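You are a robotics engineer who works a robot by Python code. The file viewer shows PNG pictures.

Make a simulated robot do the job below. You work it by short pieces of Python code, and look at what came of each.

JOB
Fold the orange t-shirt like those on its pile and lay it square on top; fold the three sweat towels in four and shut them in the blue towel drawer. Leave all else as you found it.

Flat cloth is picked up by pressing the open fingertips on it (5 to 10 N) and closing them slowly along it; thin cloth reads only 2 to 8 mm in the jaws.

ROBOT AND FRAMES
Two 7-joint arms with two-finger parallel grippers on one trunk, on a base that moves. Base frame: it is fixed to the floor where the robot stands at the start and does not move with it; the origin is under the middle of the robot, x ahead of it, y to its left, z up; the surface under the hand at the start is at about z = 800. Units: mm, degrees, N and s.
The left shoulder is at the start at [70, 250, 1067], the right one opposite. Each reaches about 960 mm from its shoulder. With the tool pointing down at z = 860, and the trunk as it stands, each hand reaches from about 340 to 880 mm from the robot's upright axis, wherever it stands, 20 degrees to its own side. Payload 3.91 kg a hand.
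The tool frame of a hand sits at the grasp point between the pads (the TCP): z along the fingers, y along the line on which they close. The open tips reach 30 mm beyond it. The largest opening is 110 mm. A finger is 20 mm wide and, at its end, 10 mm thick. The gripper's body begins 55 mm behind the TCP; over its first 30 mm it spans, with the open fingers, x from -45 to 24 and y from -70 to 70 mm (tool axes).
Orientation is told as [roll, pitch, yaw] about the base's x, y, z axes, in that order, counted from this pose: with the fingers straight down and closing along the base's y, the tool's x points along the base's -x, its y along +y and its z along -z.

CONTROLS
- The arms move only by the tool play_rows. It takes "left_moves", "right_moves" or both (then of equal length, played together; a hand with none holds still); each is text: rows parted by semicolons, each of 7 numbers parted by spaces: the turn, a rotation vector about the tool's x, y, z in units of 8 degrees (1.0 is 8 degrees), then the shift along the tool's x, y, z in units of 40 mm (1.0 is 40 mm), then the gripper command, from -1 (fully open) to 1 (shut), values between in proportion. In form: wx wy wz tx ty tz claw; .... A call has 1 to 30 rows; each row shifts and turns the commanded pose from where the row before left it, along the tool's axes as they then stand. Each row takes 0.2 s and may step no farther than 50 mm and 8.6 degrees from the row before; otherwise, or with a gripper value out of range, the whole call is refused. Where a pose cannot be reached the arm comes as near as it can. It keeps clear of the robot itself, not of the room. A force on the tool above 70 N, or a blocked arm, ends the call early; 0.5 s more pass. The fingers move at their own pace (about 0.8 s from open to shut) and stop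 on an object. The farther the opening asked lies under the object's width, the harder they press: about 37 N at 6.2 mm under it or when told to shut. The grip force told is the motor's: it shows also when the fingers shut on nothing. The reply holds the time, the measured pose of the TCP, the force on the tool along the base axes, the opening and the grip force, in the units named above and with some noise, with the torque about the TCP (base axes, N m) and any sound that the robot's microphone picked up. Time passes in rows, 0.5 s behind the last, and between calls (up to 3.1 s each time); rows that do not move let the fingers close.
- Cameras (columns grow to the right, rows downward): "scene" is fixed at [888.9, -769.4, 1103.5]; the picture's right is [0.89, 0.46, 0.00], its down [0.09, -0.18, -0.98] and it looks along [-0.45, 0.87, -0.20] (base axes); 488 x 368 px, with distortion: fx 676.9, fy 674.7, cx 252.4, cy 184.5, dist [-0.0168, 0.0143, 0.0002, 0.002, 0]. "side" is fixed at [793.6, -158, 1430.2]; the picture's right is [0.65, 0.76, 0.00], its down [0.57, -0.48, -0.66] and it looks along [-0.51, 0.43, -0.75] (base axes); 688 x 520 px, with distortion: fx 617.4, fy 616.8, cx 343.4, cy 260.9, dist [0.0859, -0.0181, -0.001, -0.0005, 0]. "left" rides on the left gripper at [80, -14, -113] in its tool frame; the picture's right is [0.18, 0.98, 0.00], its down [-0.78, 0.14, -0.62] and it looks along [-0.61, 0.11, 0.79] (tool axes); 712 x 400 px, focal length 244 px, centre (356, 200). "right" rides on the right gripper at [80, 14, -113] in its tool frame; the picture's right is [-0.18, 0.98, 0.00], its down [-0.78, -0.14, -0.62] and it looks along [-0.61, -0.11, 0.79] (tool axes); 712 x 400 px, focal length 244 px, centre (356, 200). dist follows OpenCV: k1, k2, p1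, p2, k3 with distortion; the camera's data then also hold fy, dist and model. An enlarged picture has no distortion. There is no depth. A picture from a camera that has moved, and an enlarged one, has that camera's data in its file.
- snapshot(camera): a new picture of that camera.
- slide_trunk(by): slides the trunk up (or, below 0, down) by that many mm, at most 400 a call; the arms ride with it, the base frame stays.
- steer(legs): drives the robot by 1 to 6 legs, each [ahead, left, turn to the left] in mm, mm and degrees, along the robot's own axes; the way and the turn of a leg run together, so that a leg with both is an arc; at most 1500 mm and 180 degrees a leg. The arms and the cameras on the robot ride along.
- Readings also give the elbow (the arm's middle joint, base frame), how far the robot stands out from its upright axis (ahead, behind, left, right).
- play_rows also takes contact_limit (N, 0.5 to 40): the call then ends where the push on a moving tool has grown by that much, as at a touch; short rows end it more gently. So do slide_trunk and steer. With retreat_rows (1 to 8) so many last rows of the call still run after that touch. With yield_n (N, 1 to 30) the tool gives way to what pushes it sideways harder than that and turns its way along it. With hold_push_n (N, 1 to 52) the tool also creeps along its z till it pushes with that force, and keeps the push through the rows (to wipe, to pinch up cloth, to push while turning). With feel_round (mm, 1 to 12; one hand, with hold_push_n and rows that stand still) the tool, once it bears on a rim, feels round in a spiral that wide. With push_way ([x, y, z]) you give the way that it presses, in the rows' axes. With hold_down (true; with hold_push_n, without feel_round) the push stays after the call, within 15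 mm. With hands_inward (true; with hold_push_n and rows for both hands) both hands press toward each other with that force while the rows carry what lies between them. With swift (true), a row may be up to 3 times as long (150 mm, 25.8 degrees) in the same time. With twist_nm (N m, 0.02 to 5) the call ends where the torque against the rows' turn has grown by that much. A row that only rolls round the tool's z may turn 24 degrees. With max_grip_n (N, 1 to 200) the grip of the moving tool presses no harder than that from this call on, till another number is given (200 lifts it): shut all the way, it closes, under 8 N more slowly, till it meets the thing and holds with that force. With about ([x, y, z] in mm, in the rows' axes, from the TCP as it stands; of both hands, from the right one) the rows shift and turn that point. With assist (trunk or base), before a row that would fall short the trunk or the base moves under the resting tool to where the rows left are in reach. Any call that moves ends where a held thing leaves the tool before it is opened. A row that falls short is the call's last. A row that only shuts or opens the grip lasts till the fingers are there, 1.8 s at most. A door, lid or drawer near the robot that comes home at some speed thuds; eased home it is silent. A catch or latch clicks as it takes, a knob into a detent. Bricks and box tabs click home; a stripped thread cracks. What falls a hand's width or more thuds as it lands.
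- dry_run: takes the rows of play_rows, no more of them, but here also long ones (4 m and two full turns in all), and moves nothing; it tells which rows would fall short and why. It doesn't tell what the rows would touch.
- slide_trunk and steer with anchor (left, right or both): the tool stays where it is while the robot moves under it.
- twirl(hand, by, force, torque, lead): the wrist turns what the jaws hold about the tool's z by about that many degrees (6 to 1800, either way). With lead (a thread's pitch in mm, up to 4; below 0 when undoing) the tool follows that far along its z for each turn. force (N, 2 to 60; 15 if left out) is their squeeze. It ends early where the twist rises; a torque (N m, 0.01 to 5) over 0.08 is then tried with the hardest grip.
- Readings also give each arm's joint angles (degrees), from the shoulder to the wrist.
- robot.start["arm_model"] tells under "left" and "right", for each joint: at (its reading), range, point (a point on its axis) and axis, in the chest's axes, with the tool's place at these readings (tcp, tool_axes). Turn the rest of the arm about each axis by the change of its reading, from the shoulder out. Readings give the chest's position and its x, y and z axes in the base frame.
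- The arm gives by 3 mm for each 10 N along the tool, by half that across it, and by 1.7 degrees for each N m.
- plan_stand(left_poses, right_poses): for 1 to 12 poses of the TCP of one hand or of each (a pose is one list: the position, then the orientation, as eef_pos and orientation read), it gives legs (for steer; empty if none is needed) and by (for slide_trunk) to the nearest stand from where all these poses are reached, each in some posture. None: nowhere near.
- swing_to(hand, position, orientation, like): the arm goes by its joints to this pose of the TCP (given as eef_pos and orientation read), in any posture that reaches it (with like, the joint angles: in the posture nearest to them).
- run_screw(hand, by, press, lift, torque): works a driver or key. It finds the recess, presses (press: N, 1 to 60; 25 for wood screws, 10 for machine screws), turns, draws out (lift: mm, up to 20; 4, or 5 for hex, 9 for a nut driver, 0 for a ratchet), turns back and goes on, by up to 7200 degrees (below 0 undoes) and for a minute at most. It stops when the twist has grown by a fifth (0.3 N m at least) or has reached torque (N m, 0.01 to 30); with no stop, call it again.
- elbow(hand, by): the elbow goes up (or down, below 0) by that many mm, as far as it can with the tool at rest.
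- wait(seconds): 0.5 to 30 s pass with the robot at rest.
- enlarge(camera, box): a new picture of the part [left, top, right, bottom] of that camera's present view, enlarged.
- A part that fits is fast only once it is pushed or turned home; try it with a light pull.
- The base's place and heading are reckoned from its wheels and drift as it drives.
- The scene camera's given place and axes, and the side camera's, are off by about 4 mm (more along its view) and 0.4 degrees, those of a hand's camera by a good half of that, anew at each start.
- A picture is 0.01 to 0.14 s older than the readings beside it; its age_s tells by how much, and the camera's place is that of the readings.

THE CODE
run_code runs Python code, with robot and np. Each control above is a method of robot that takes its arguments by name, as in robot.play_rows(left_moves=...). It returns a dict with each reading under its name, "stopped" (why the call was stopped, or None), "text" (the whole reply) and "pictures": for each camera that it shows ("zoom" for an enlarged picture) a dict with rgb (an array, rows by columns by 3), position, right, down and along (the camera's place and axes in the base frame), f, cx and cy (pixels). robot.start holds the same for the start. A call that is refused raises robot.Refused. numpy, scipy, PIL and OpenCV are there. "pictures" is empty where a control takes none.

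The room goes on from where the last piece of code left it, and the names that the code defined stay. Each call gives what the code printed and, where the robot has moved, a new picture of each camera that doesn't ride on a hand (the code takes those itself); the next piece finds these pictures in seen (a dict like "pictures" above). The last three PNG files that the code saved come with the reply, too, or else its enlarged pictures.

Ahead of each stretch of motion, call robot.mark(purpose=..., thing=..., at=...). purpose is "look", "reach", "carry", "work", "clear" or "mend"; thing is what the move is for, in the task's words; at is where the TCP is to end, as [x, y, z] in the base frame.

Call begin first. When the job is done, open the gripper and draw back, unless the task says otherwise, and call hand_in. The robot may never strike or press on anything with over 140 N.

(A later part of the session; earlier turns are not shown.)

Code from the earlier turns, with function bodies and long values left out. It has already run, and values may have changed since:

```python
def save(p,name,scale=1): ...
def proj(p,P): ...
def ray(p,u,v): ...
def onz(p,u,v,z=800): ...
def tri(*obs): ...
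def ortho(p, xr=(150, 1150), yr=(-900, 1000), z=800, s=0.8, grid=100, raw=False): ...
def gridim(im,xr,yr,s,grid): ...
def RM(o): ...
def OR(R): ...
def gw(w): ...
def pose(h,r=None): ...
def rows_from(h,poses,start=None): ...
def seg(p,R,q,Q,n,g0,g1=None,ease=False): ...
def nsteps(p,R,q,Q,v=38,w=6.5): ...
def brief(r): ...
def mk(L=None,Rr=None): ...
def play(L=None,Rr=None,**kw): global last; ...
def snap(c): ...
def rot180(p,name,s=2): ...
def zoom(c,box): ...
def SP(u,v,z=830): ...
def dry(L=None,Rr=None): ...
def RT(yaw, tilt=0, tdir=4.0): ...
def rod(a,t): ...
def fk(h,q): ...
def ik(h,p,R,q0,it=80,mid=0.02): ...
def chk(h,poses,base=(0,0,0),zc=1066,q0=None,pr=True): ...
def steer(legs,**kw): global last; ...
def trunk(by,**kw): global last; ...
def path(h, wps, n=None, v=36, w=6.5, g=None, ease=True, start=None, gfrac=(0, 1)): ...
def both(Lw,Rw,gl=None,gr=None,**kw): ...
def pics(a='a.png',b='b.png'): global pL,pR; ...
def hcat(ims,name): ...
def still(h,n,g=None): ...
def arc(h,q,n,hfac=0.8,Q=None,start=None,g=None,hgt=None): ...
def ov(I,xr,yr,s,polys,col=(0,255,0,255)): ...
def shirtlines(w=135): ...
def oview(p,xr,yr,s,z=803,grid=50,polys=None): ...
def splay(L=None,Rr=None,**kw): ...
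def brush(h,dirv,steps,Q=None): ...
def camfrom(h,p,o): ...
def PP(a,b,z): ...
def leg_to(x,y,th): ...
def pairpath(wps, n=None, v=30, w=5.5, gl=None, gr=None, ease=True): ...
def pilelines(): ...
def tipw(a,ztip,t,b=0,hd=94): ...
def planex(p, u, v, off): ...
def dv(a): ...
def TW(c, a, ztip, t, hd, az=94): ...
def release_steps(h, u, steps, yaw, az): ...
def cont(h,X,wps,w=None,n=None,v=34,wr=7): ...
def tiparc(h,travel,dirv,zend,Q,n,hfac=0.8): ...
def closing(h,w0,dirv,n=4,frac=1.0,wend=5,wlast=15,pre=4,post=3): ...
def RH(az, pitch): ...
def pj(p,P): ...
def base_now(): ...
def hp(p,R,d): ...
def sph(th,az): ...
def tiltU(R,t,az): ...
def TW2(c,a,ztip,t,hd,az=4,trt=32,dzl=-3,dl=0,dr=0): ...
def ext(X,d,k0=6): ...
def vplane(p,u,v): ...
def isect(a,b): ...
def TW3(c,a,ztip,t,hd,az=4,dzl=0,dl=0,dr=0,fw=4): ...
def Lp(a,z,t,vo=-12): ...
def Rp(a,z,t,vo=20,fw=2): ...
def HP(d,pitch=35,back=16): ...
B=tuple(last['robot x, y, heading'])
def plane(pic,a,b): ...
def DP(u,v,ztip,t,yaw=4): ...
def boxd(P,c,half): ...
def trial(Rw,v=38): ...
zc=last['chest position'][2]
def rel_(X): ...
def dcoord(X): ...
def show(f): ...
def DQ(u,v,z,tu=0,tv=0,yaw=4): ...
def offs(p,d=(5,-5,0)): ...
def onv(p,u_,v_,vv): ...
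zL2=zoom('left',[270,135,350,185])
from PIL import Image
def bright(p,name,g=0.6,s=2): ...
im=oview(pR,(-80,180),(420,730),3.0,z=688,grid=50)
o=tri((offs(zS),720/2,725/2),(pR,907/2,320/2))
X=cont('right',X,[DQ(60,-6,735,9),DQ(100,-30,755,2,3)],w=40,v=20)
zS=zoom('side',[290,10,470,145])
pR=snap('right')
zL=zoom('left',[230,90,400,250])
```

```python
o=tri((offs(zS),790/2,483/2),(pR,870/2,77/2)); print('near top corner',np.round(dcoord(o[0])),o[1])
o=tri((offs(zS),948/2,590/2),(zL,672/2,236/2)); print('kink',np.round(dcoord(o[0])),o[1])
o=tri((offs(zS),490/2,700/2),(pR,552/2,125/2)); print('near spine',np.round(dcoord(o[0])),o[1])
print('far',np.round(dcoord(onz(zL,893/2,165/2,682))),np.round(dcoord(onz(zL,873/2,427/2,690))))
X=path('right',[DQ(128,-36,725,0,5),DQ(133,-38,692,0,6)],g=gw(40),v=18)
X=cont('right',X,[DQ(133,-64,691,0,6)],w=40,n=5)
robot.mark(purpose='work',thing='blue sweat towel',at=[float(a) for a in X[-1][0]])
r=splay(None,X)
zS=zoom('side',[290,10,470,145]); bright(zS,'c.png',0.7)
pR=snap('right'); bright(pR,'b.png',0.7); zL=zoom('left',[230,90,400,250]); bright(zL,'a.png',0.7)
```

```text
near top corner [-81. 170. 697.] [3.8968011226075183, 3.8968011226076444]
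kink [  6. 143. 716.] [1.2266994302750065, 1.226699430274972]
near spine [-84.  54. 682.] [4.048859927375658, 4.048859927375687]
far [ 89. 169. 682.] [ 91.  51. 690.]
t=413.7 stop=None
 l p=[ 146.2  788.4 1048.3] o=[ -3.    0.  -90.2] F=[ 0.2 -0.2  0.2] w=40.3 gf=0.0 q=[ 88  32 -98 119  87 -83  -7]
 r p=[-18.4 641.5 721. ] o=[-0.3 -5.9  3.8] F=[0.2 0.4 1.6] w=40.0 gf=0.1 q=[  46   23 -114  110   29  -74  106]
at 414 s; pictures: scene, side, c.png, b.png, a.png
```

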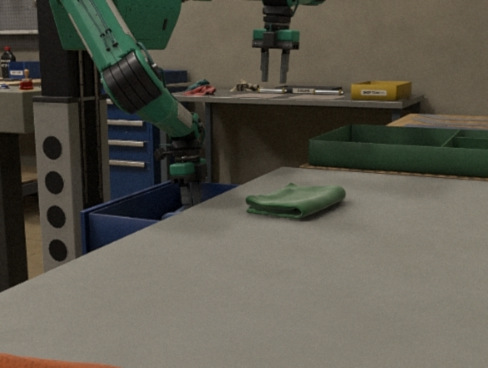

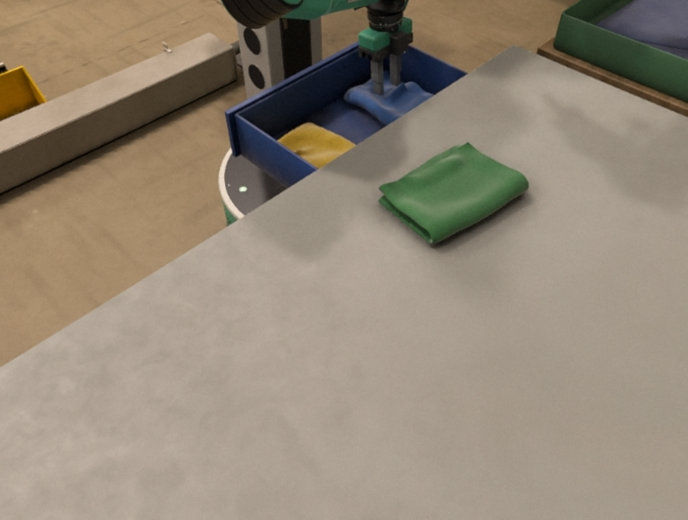

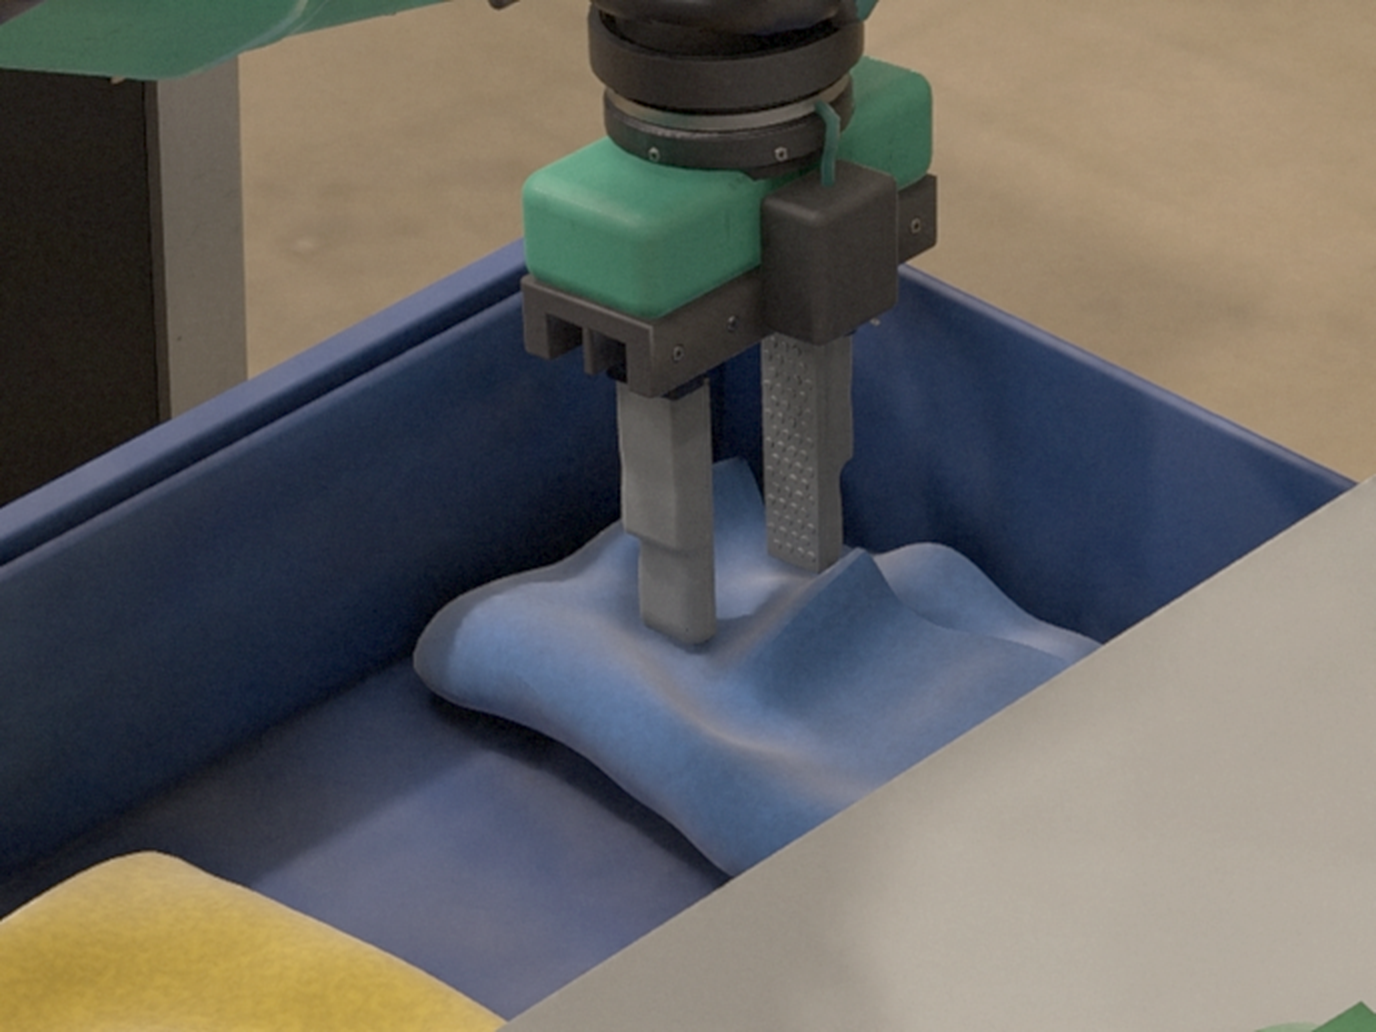

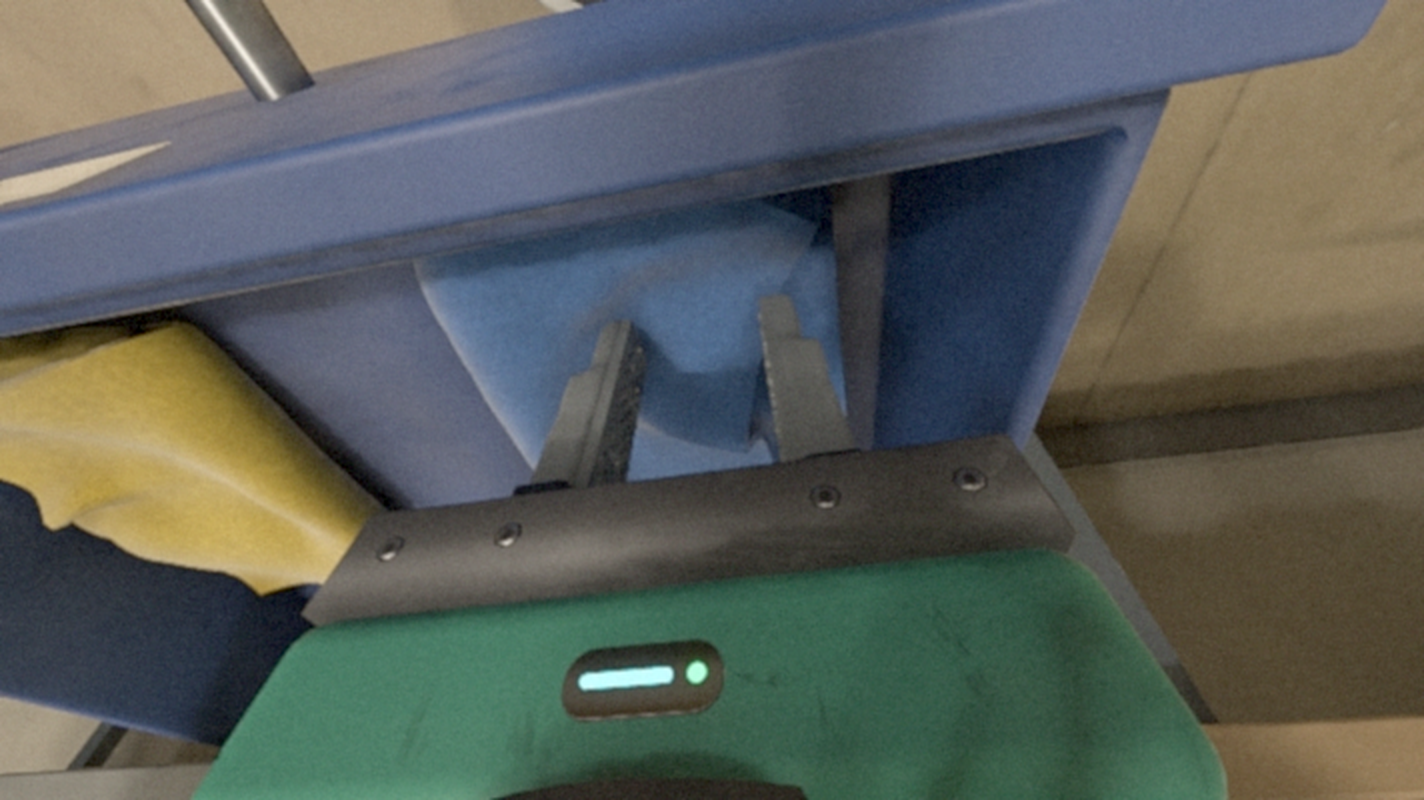

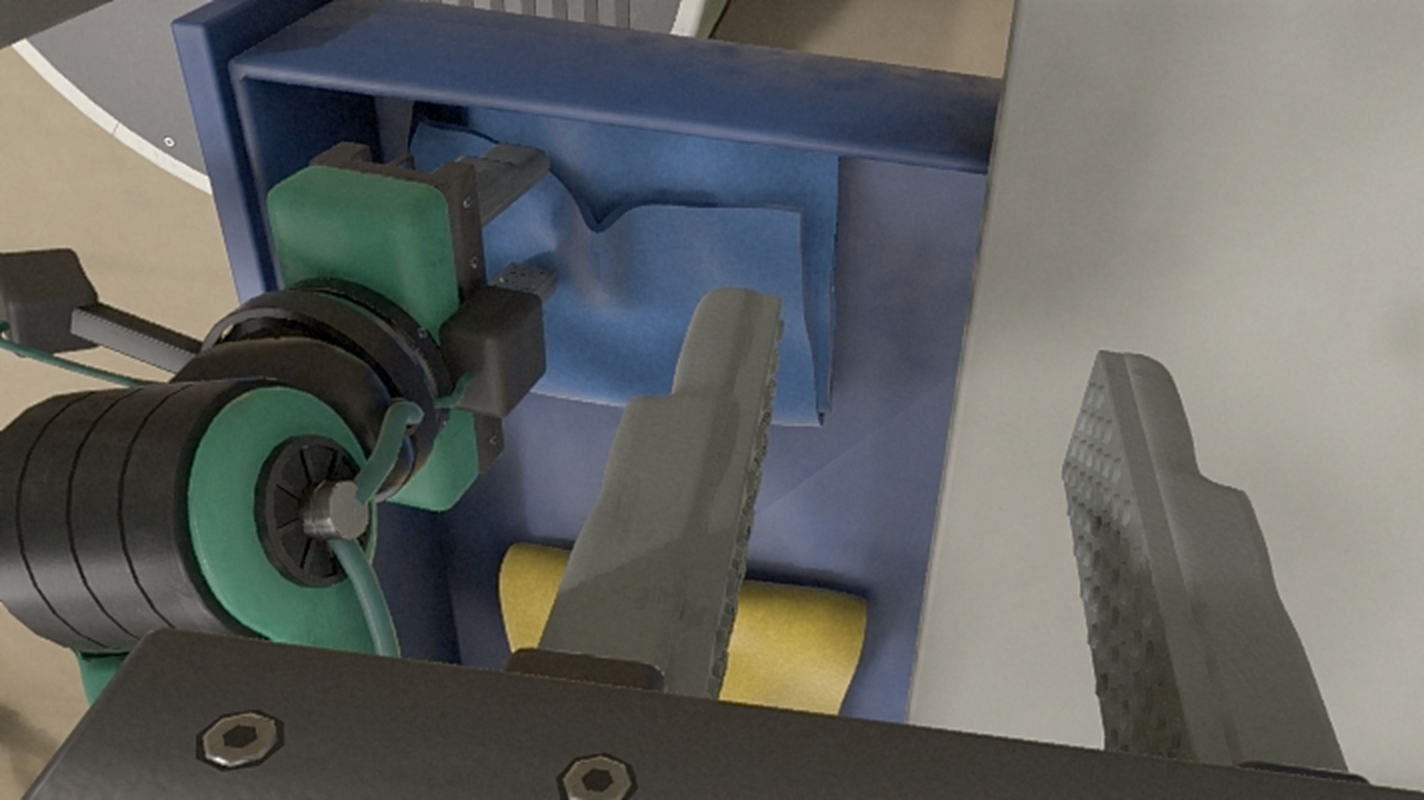

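```python
W=[DQ(134,-60,728,0,4,10),DQ(140,-35,748,0,0,50),DQ(146,-23,738,0,0,94)]
X=path('right',W,g=gw(50),v=20,w=7.5)
print(len(X),dry(None,X))
_=chk('right',[(x[0],x[1]) for x in X[::3]]+[DQ(146,-23,689,0,0,94)],B,zc)
robot.mark(purpose='mend',thing='blue sweat towel',at=[float(a) for a in X[-1][0]])
r=splay(None,X)
zS=zoom('side',[290,10,470,145]); bright(zS,'c.png',0.7)
pR=snap('right'); bright(pR,'b.png',0.7); zL=zoom('left',[230,90,400,250]); bright(zL,'a.png',0.7)
```

```text
15 every row is in reach
   r [-17. 642. 735.] q [  47   23 -114  111   31  -75  104] err 0 0 margin 33 j4 elbow [  65.  306. 1044.]
   r [ -9. 646. 765.] q [  53   23 -115  114   38  -75   93] err 0 0 margin 30 j4 elbow [  90.  310. 1072.]
   r [  8. 650. 777.] q [  61   20 -119  113   45  -70   71] err 0 0 margin 28 j3 elbow [ 120.  327. 1109.]
   r [ 18. 654. 777.] q [  64   18 -122  112   49  -66   48] err 0 0 margin 25 j3 elbow [ 134.  341. 1128.]
   r [ 24. 657. 773.] q [  64   18 -122  110   50  -66   28] err 0 0 margin 25 j3 elbow [ 135.  345. 1128.]
   r [ 25. 659. 719.] q [  58   17 -122  102   47  -62   15] err 0 0 margin 25 j3 elbow [ 117.  350. 1092.]
t=417.1 stop=None
 l p=[ 146.2  788.2 1048.5] o=[ -3.    0.  -90.2] F=[ 0.3 -0.2  0.2] w=40.3 gf=0.0 q=[ 88  32 -98 119  87 -83  -7]
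 r p=[ 25.2 658.8 767.3] o=[ 0.1 -0.3 94.2] F=[0.3 0.  0.2] w=49.3 gf=0.0 q=[  68   15 -127  110   50  -62   22]
at 417 s; pictures: scene, side, c.png, b.png, a.png
```

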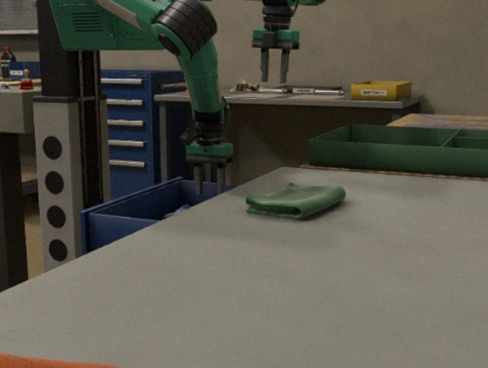

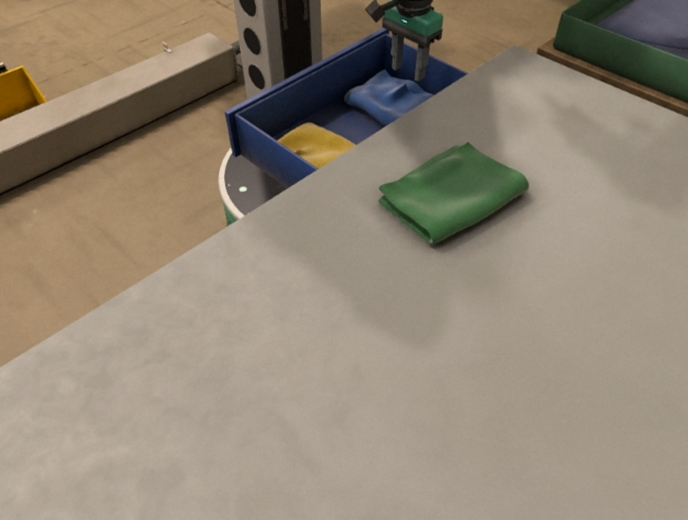

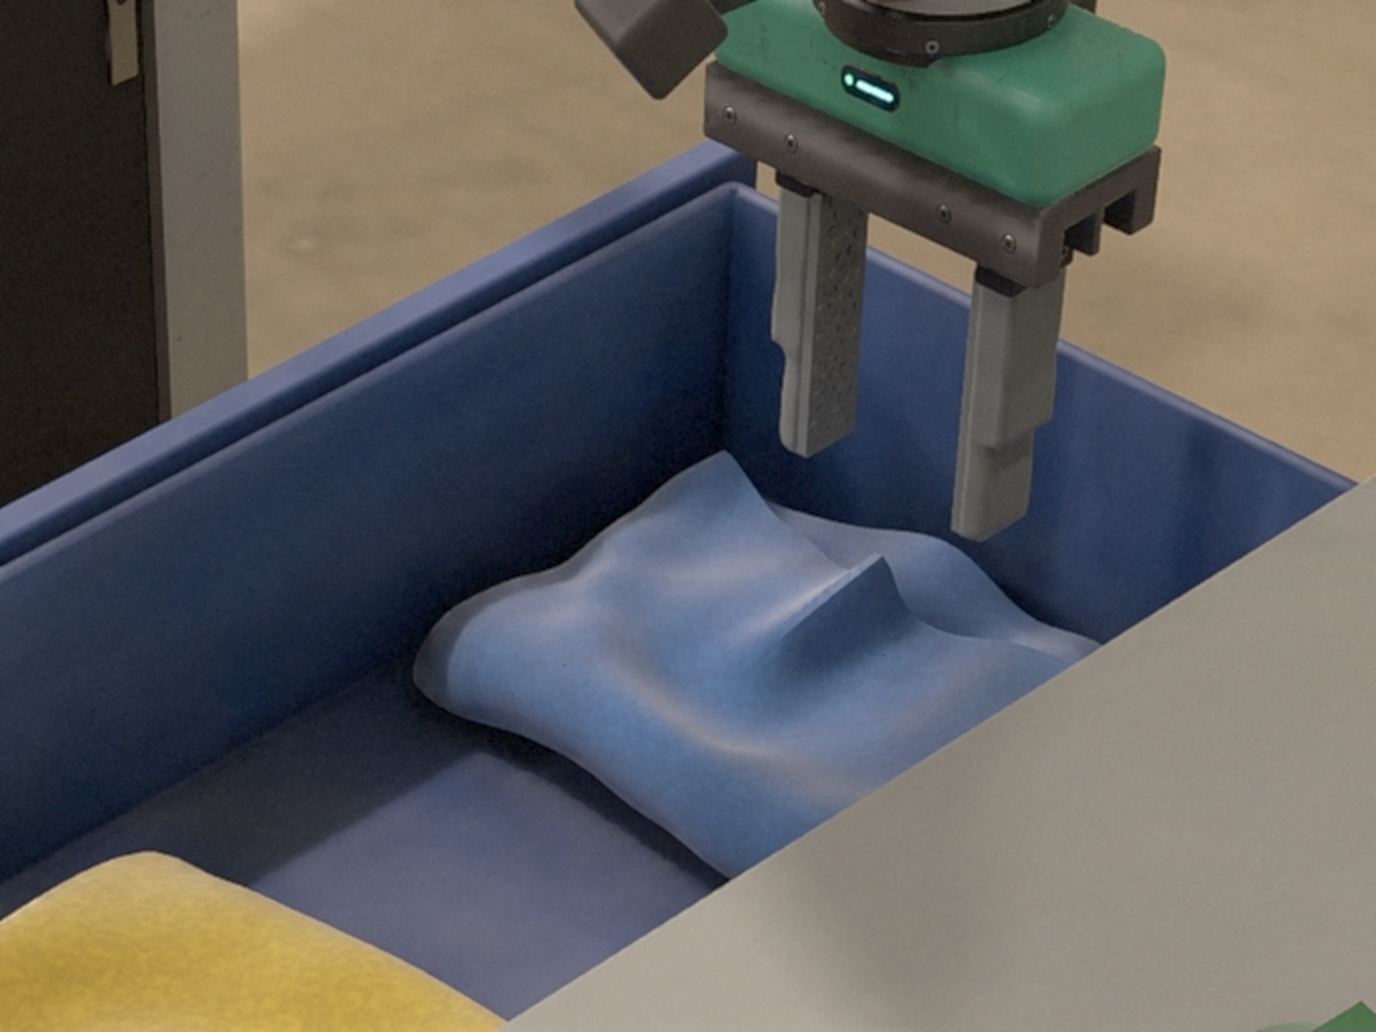

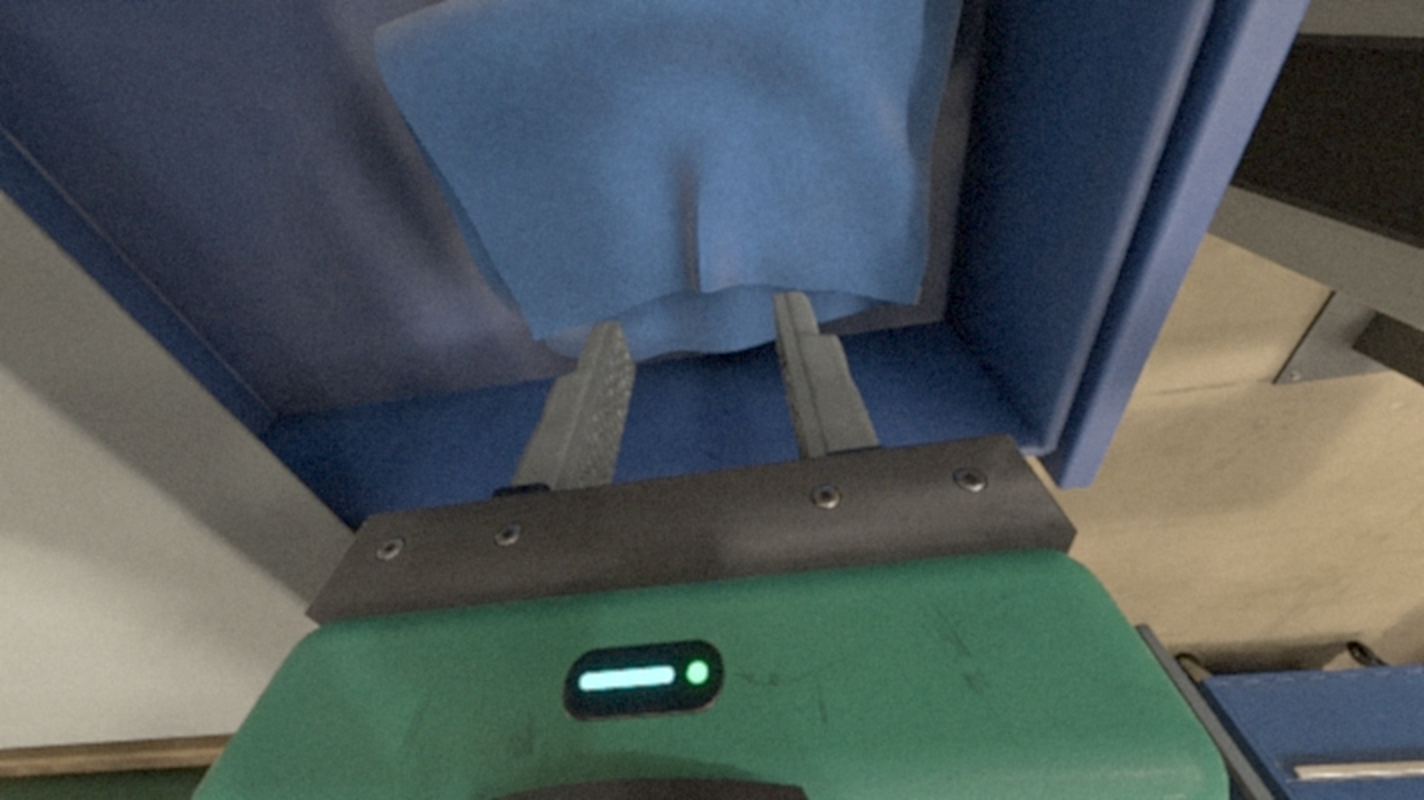

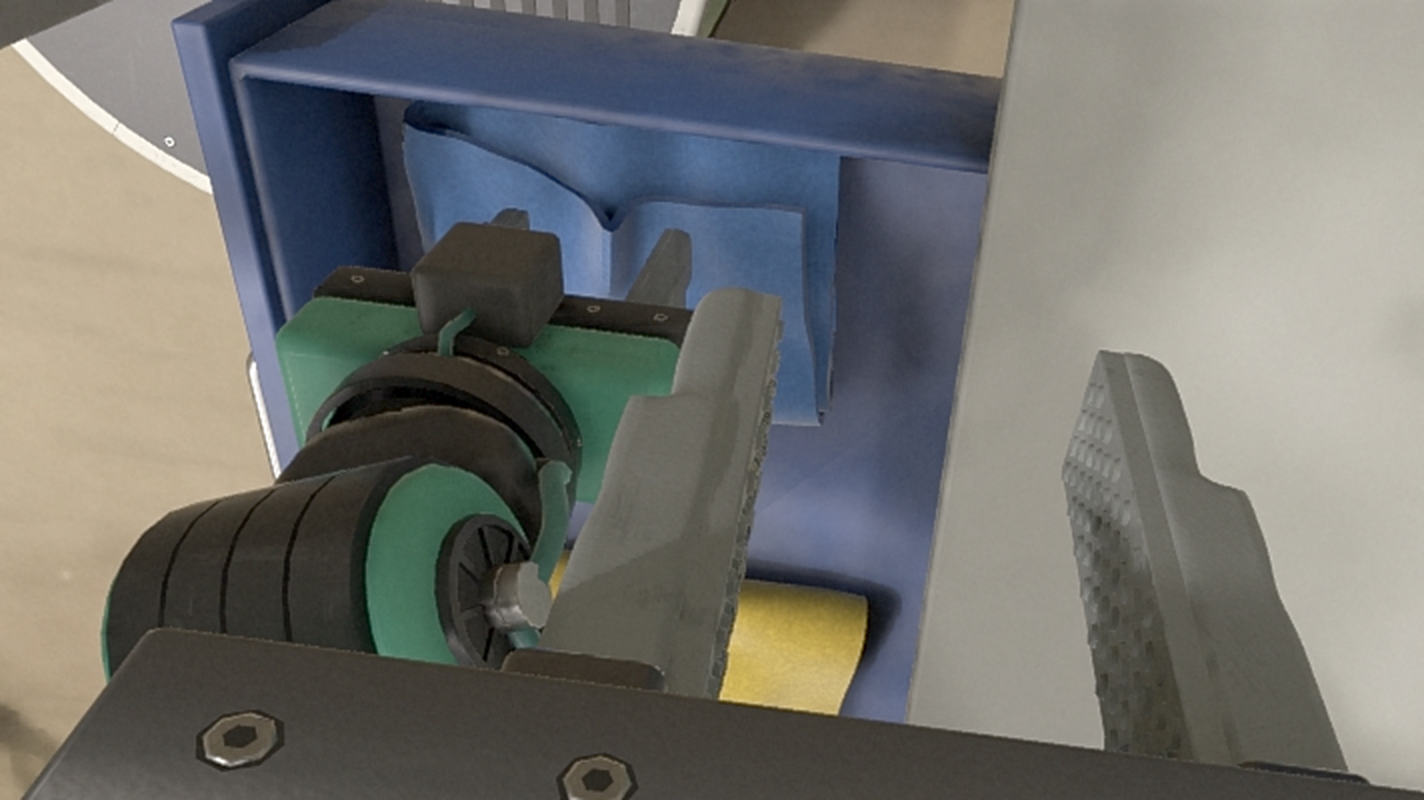

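```python
X=path('right',[DQ(141,-21,705,0,0,94),DQ(141,-21,689,0,0,94)],g=gw(50),n=4)
for k,w_ in enumerate([57,64,71,78]):
    X.append(DQ(141,-21+(w_-50)/2,689,0,0,94)+(gw(w_),))
X.append(X[-1])
robot.mark(purpose='mend',thing='blue sweat towel',at=[float(a) for a in X[-1][0]])
r=splay(None,X)
zS=zoom('side',[290,10,470,145]); bright(zS,'c.png',0.7)
pR=snap('right'); bright(pR,'b.png',0.7); zL=zoom('left',[230,90,400,250]); bright(zL,'a.png',0.7)
```

```text
t=419.0 stop=None
 l p=[ 146.1  788.5 1048.3] o=[ -3.    0.  -90.2] F=[0.2 0.  0.3] w=40.3 gf=0.0 q=[ 88  32 -98 119  87 -83  -7]
 r p=[ 40.7 655.  719. ] o=[ 0.   0.2 93.6] F=[-0.8  0.1  2. ] w=77.1 gf=0.1 q=[  63   16 -126  102   49  -59   17]
at 419 s; pictures: scene, side, c.png, b.png, a.png
```

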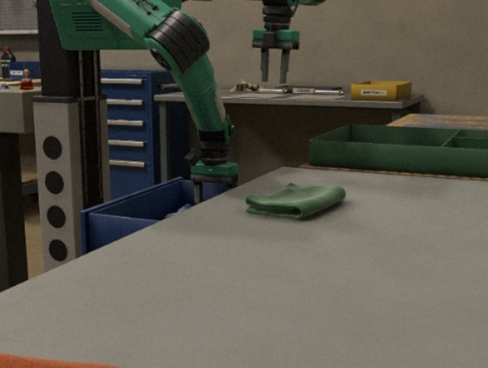

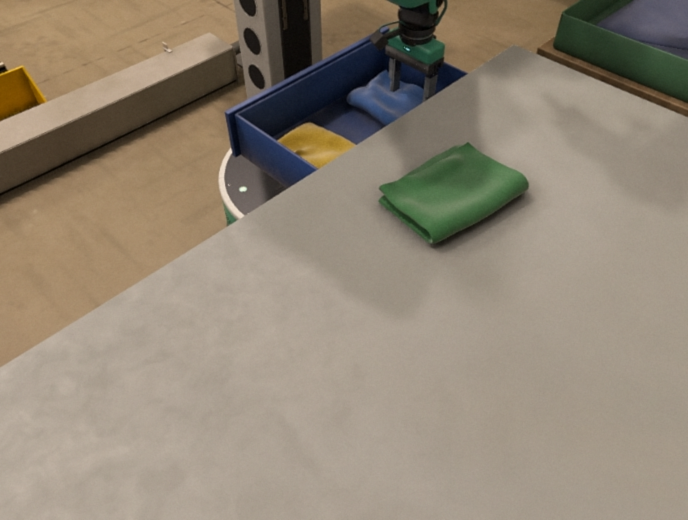

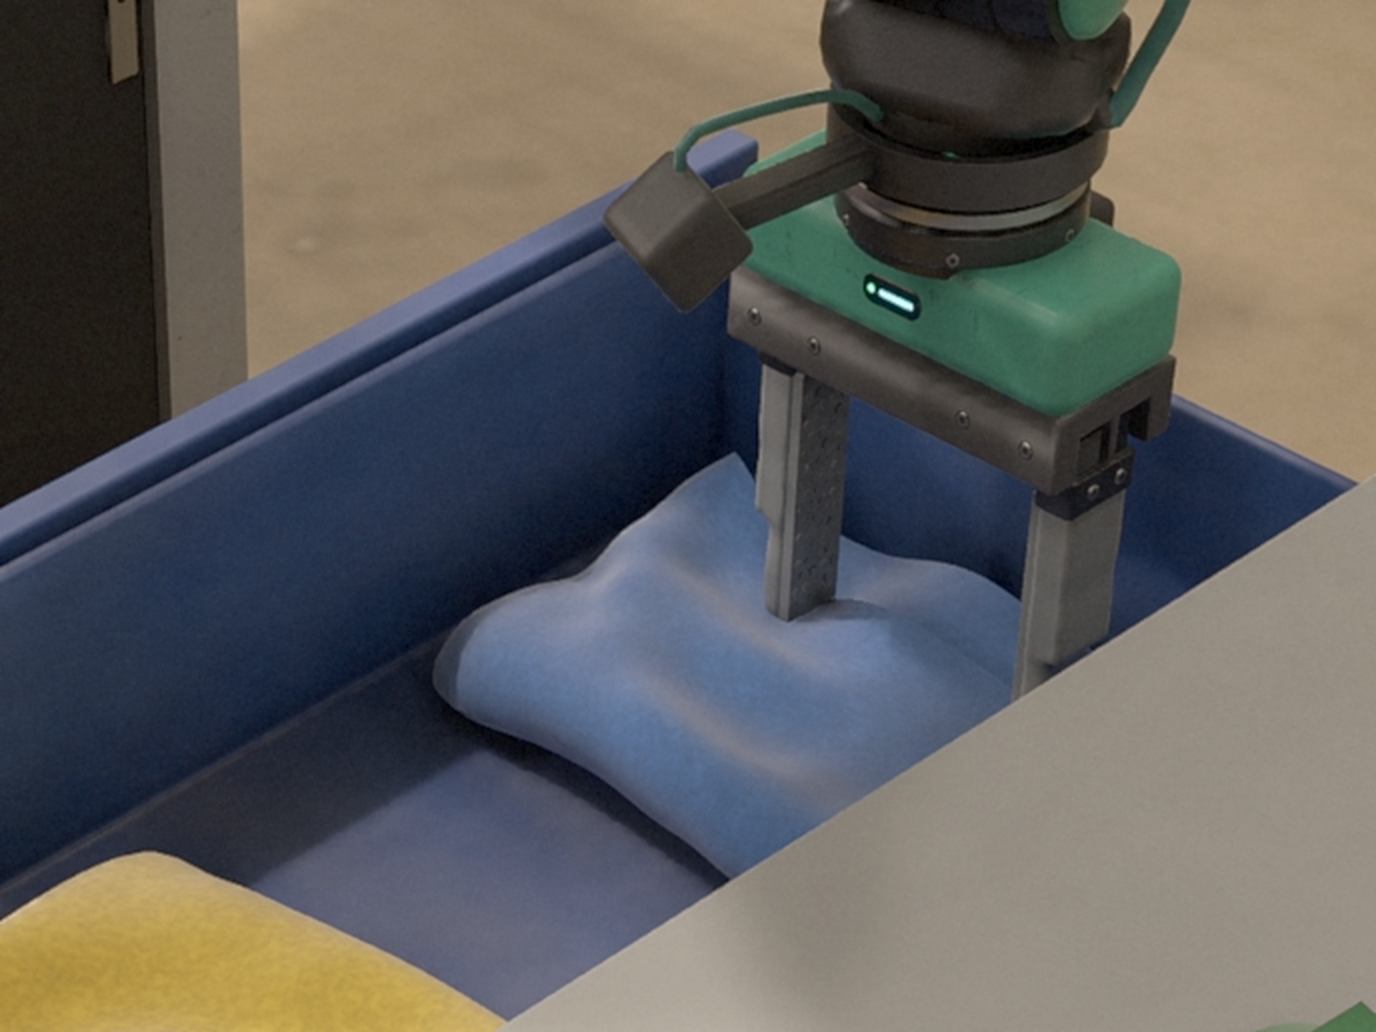

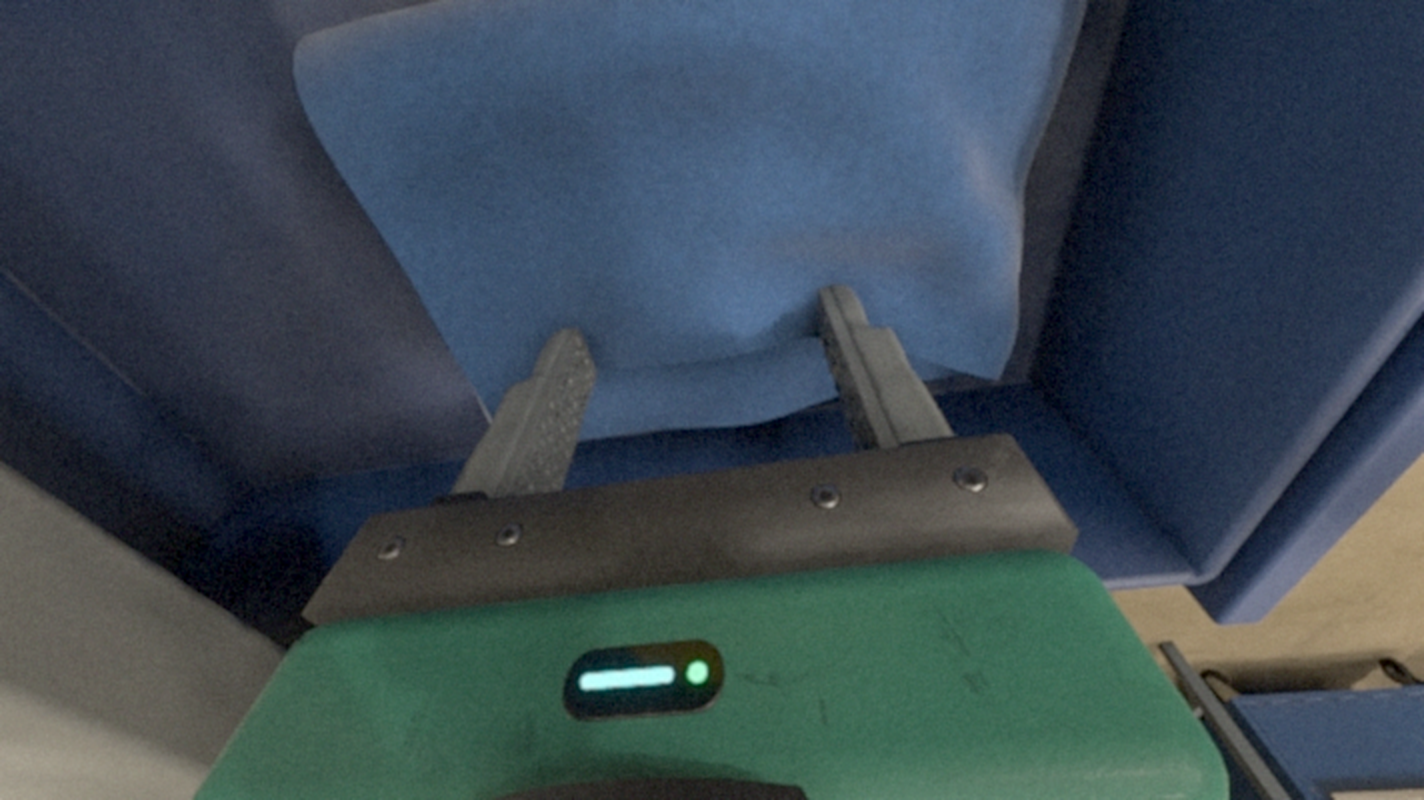

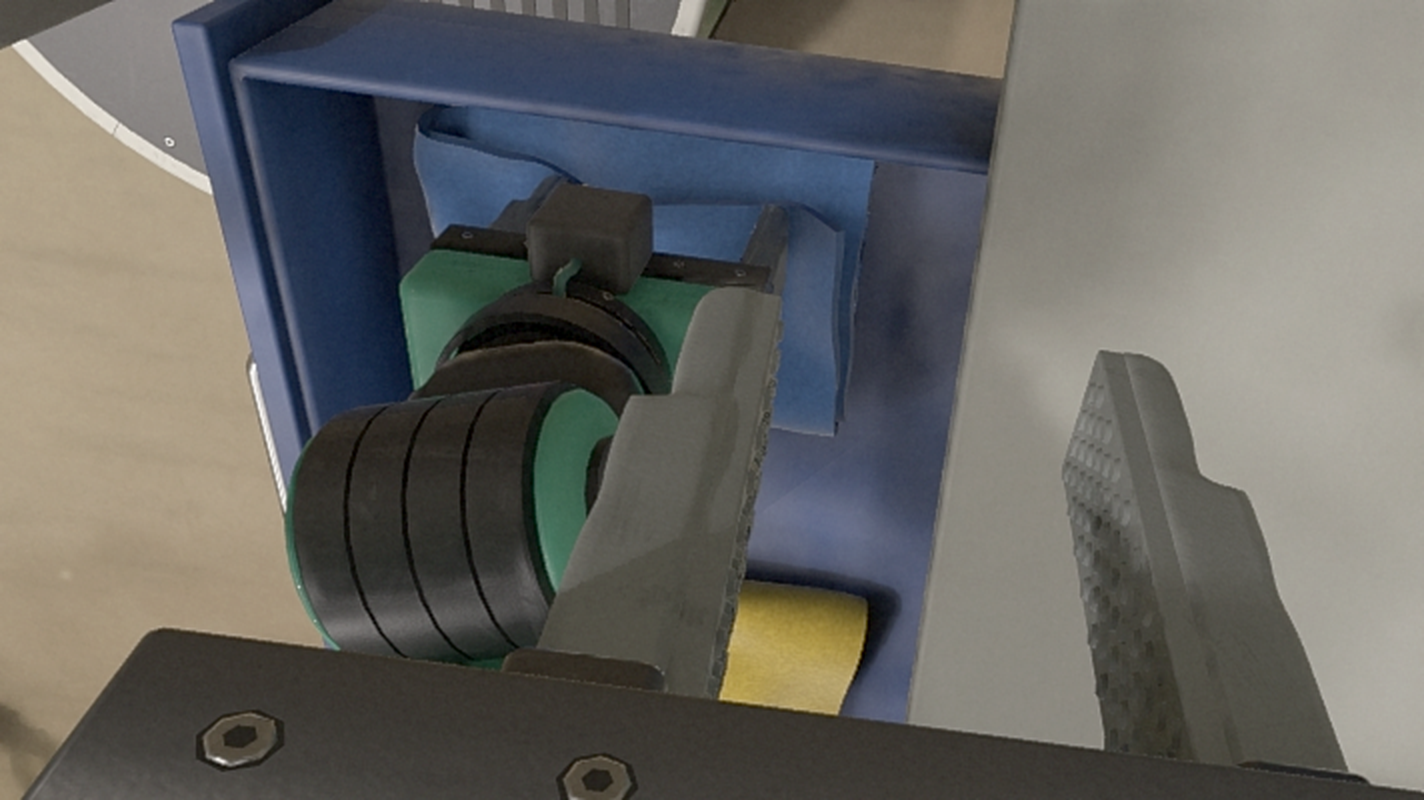

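```python
X=path('right',[DQ(152,-6,689,0,0,94)],g=gw(78),n=3)
robot.mark(purpose='work',thing='blue sweat towel',at=[float(a) for a in X[-1][0]])
r=splay(None,X)
X=path('right',[DQ(150,-6,725,0,0,94),DQ(110,0,800,0,0,94)],g=gw(70),v=28)
robot.mark(purpose='clear',thing='blue sweat towel',at=[float(a) for a in X[-1][0]])
r=splay(None,X)
zS=zoom('side',[290,10,470,145]); bright(zS,'c.png',0.7)
pR=snap('right'); bright(pR,'b.png',0.7)
ps=snap('side')
a=oview(pR,(-80,200),(330,740),2.2,z=690); b=oview(ps,(260,500),(260,540),2.2,z=815)
hcat([a,b],'a.png')
```

```text
t=420.0 stop=None
 l p=[ 146.2  788.5 1048.4] o=[ -3.    0.  -90.2] F=[0.2 0.  0.2] w=40.3 gf=0.1 q=[ 88  32 -98 119  87 -83  -7]
 r p=[ 40.6 665.3 719.1] o=[-0.4  0.2 94.1] F=[ 0.1 -1.   2.1] w=77.4 gf=0.0 q=[  62   14 -126  101   49  -59   17]
t=421.4 stop=None
 l p=[ 146.1  788.  1048.4] o=[ -3.    0.  -90.2] F=[0.3 0.  0.1] w=40.3 gf=0.0 q=[ 88  32 -98 119  87 -83  -7]
 r p=[ 50.4 623.7 830.2] o=[ 0.2 -0.4 94. ] F=[ 0.2 -0.1 -0.1] w=71.4 gf=0.0 q=[  74   24 -123  118   55  -65   17]
at 421 s; pictures: scene, side, c.png, b.png, a.png
```

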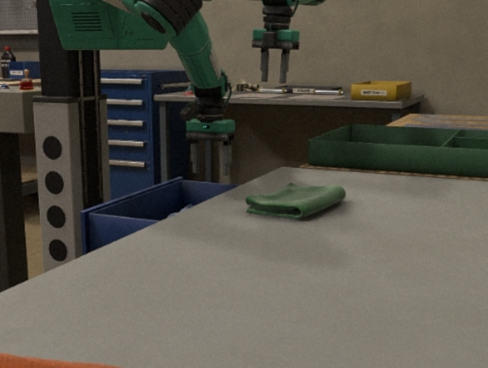

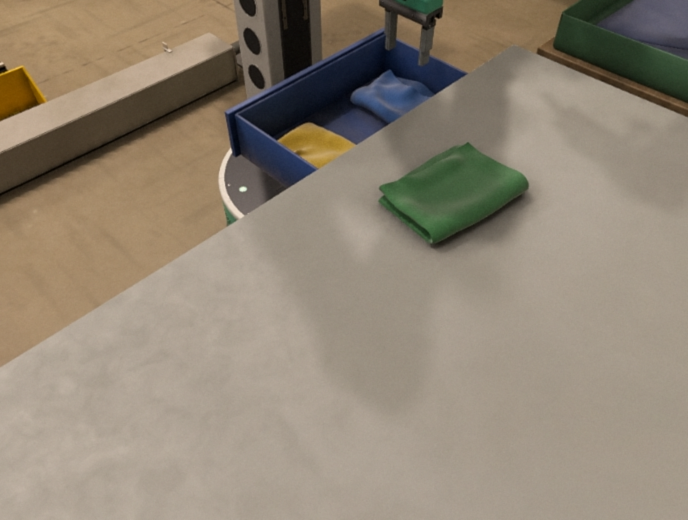

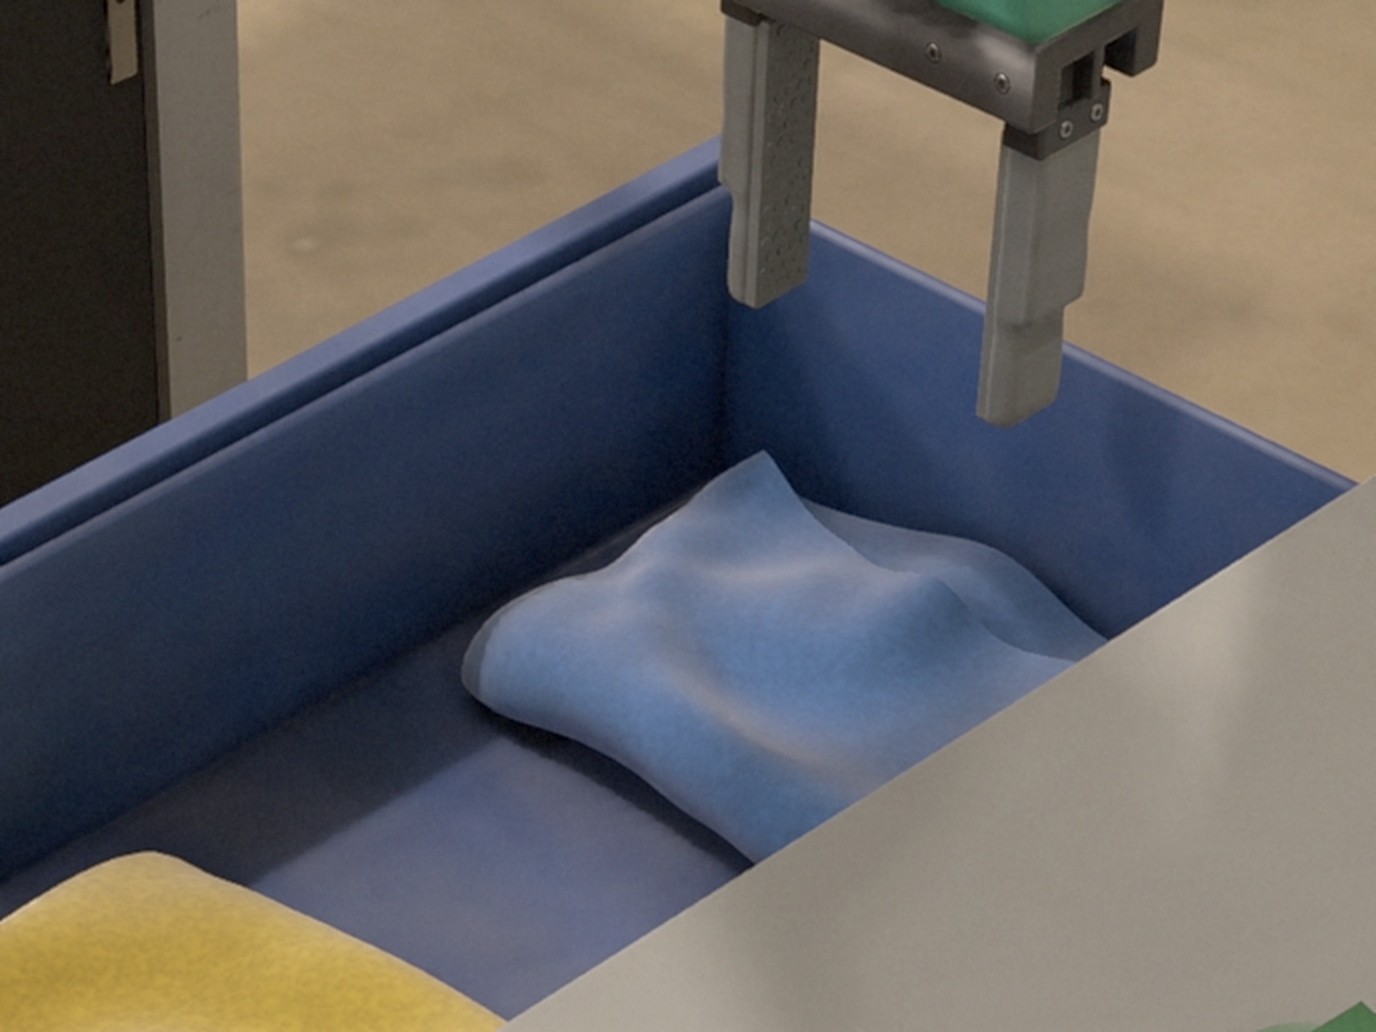

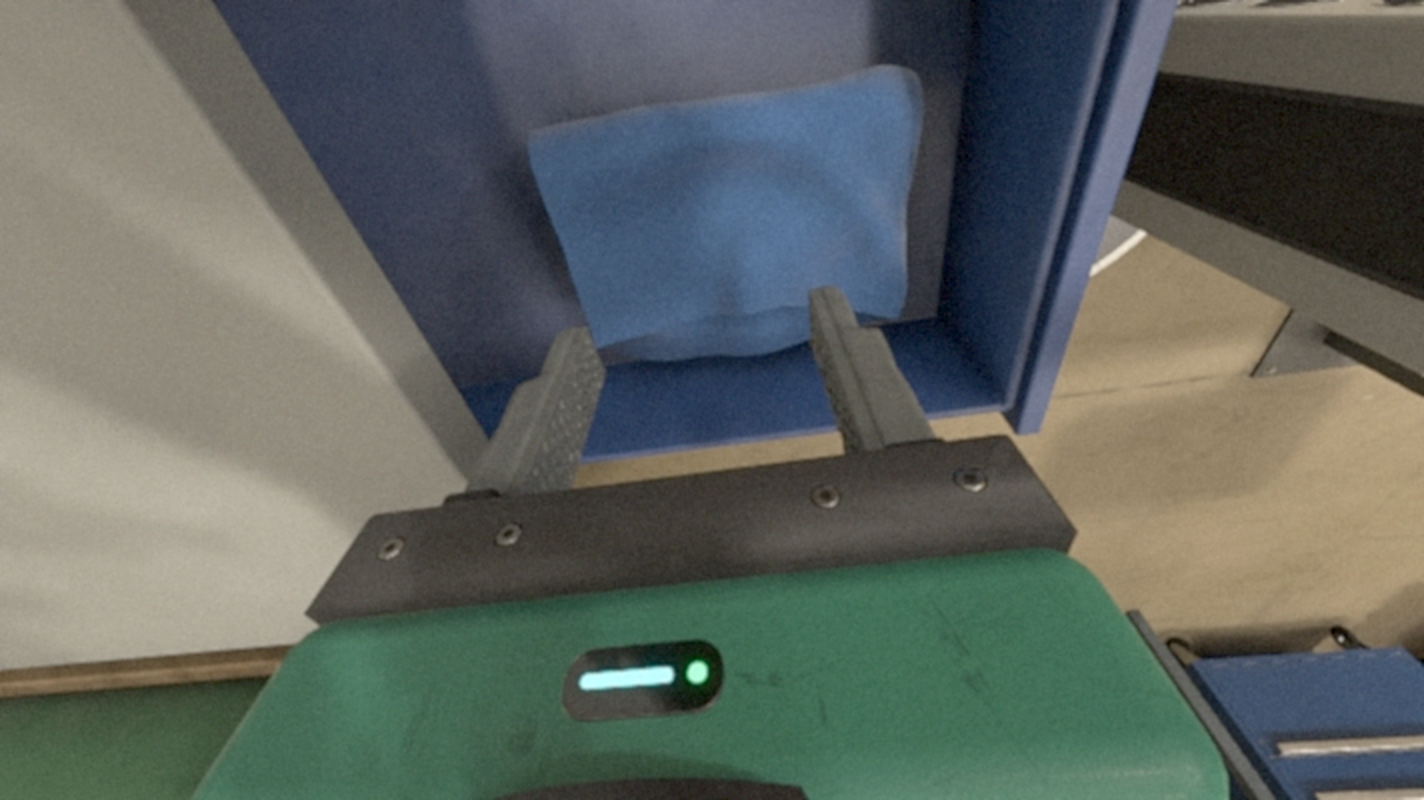

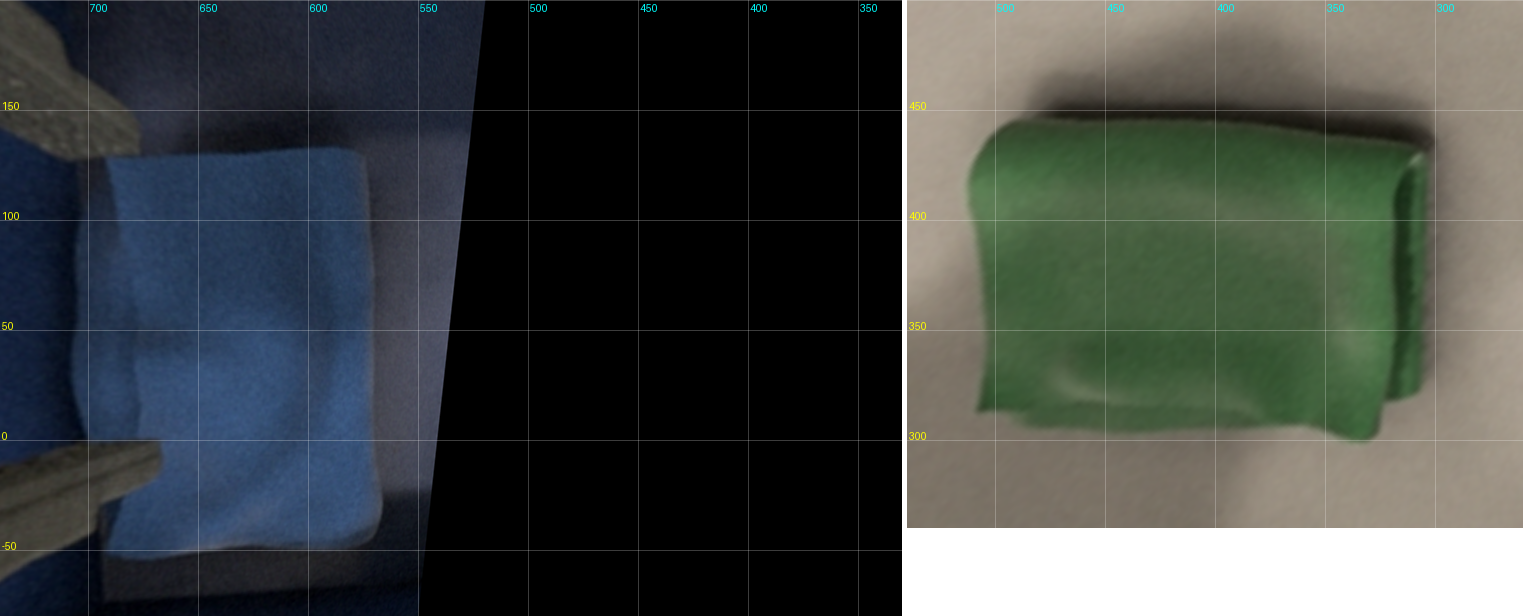

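```python
RG=RT(86,10,176)
preG=hp(np.array([430.,401,862]),RG,30)
W=[hp(np.array([140.,575,865]),RT(92,2,176),30),hp(np.array([360.,438,888]),RT(87,8,176),30),preG]
X=path('right',W,g=gw(55))
print(len(X),dry(None,X))
_=chk('right',[(x[0],x[1]) for x in X[::3]]+[hp(np.array([427.,401,805]),RG,30)],B,zc)
robot.mark(purpose='reach',thing='green sweat towel',at=[float(a) for a in preG[0]])
r=splay(None,X)
pR=snap('right'); save(pR,'b.png',2)
oview(pR,(280,500),(280,540),3,z=816).save('a.png')
```

```text
15 every row is in reach
   r [ 65. 616. 844.] q [  75   25 -122  118   58  -64   13] err 0 0 margin 25 j3 elbow [ 149.  295. 1201.]
   r [129. 582. 891.] q [  84   32 -120  116   70  -63    1] err 0 0 margin 27 j3 elbow [ 142.  254. 1255.]
   r [218. 528. 908.] q [  88   37 -119  105   84  -62  -18] err 0 0 margin 28 j3 elbow [ 127.  222. 1280.]
   r [316. 466. 917.] q [  88   38 -117   87   96  -65  -38] err 0 0 margin 30 j3 elbow [ 125.  218. 1281.]
   r [398. 420. 910.] q [  84   33 -114   64  104  -71  -55] err 0 0 margin 33 j3 elbow [ 140.  249. 1261.]
   r [432. 401. 835.] q [  75   24 -113   40  107  -70  -68] err 0 0 margin 34 j3 elbow [ 152.  308. 1197.]
t=425.4 stop=None
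 l p=[ 146.3  787.5 1048.5] o=[ -3.    0.  -90.2] F=[ 0.2 -0.2  0.4] w=40.3 gf=0.0 q=[ 88  32 -98 119  87 -83  -7]
 r p=[436.2 402.4 891.9] o=[10.   0.  86.4] F=[ 0.  -0.1  0. ] w=56.3 gf=0.0 q=[  80   29 -110   50  104  -74  -64]
at 425 s; pictures: scene, side, b.png, a.png
```

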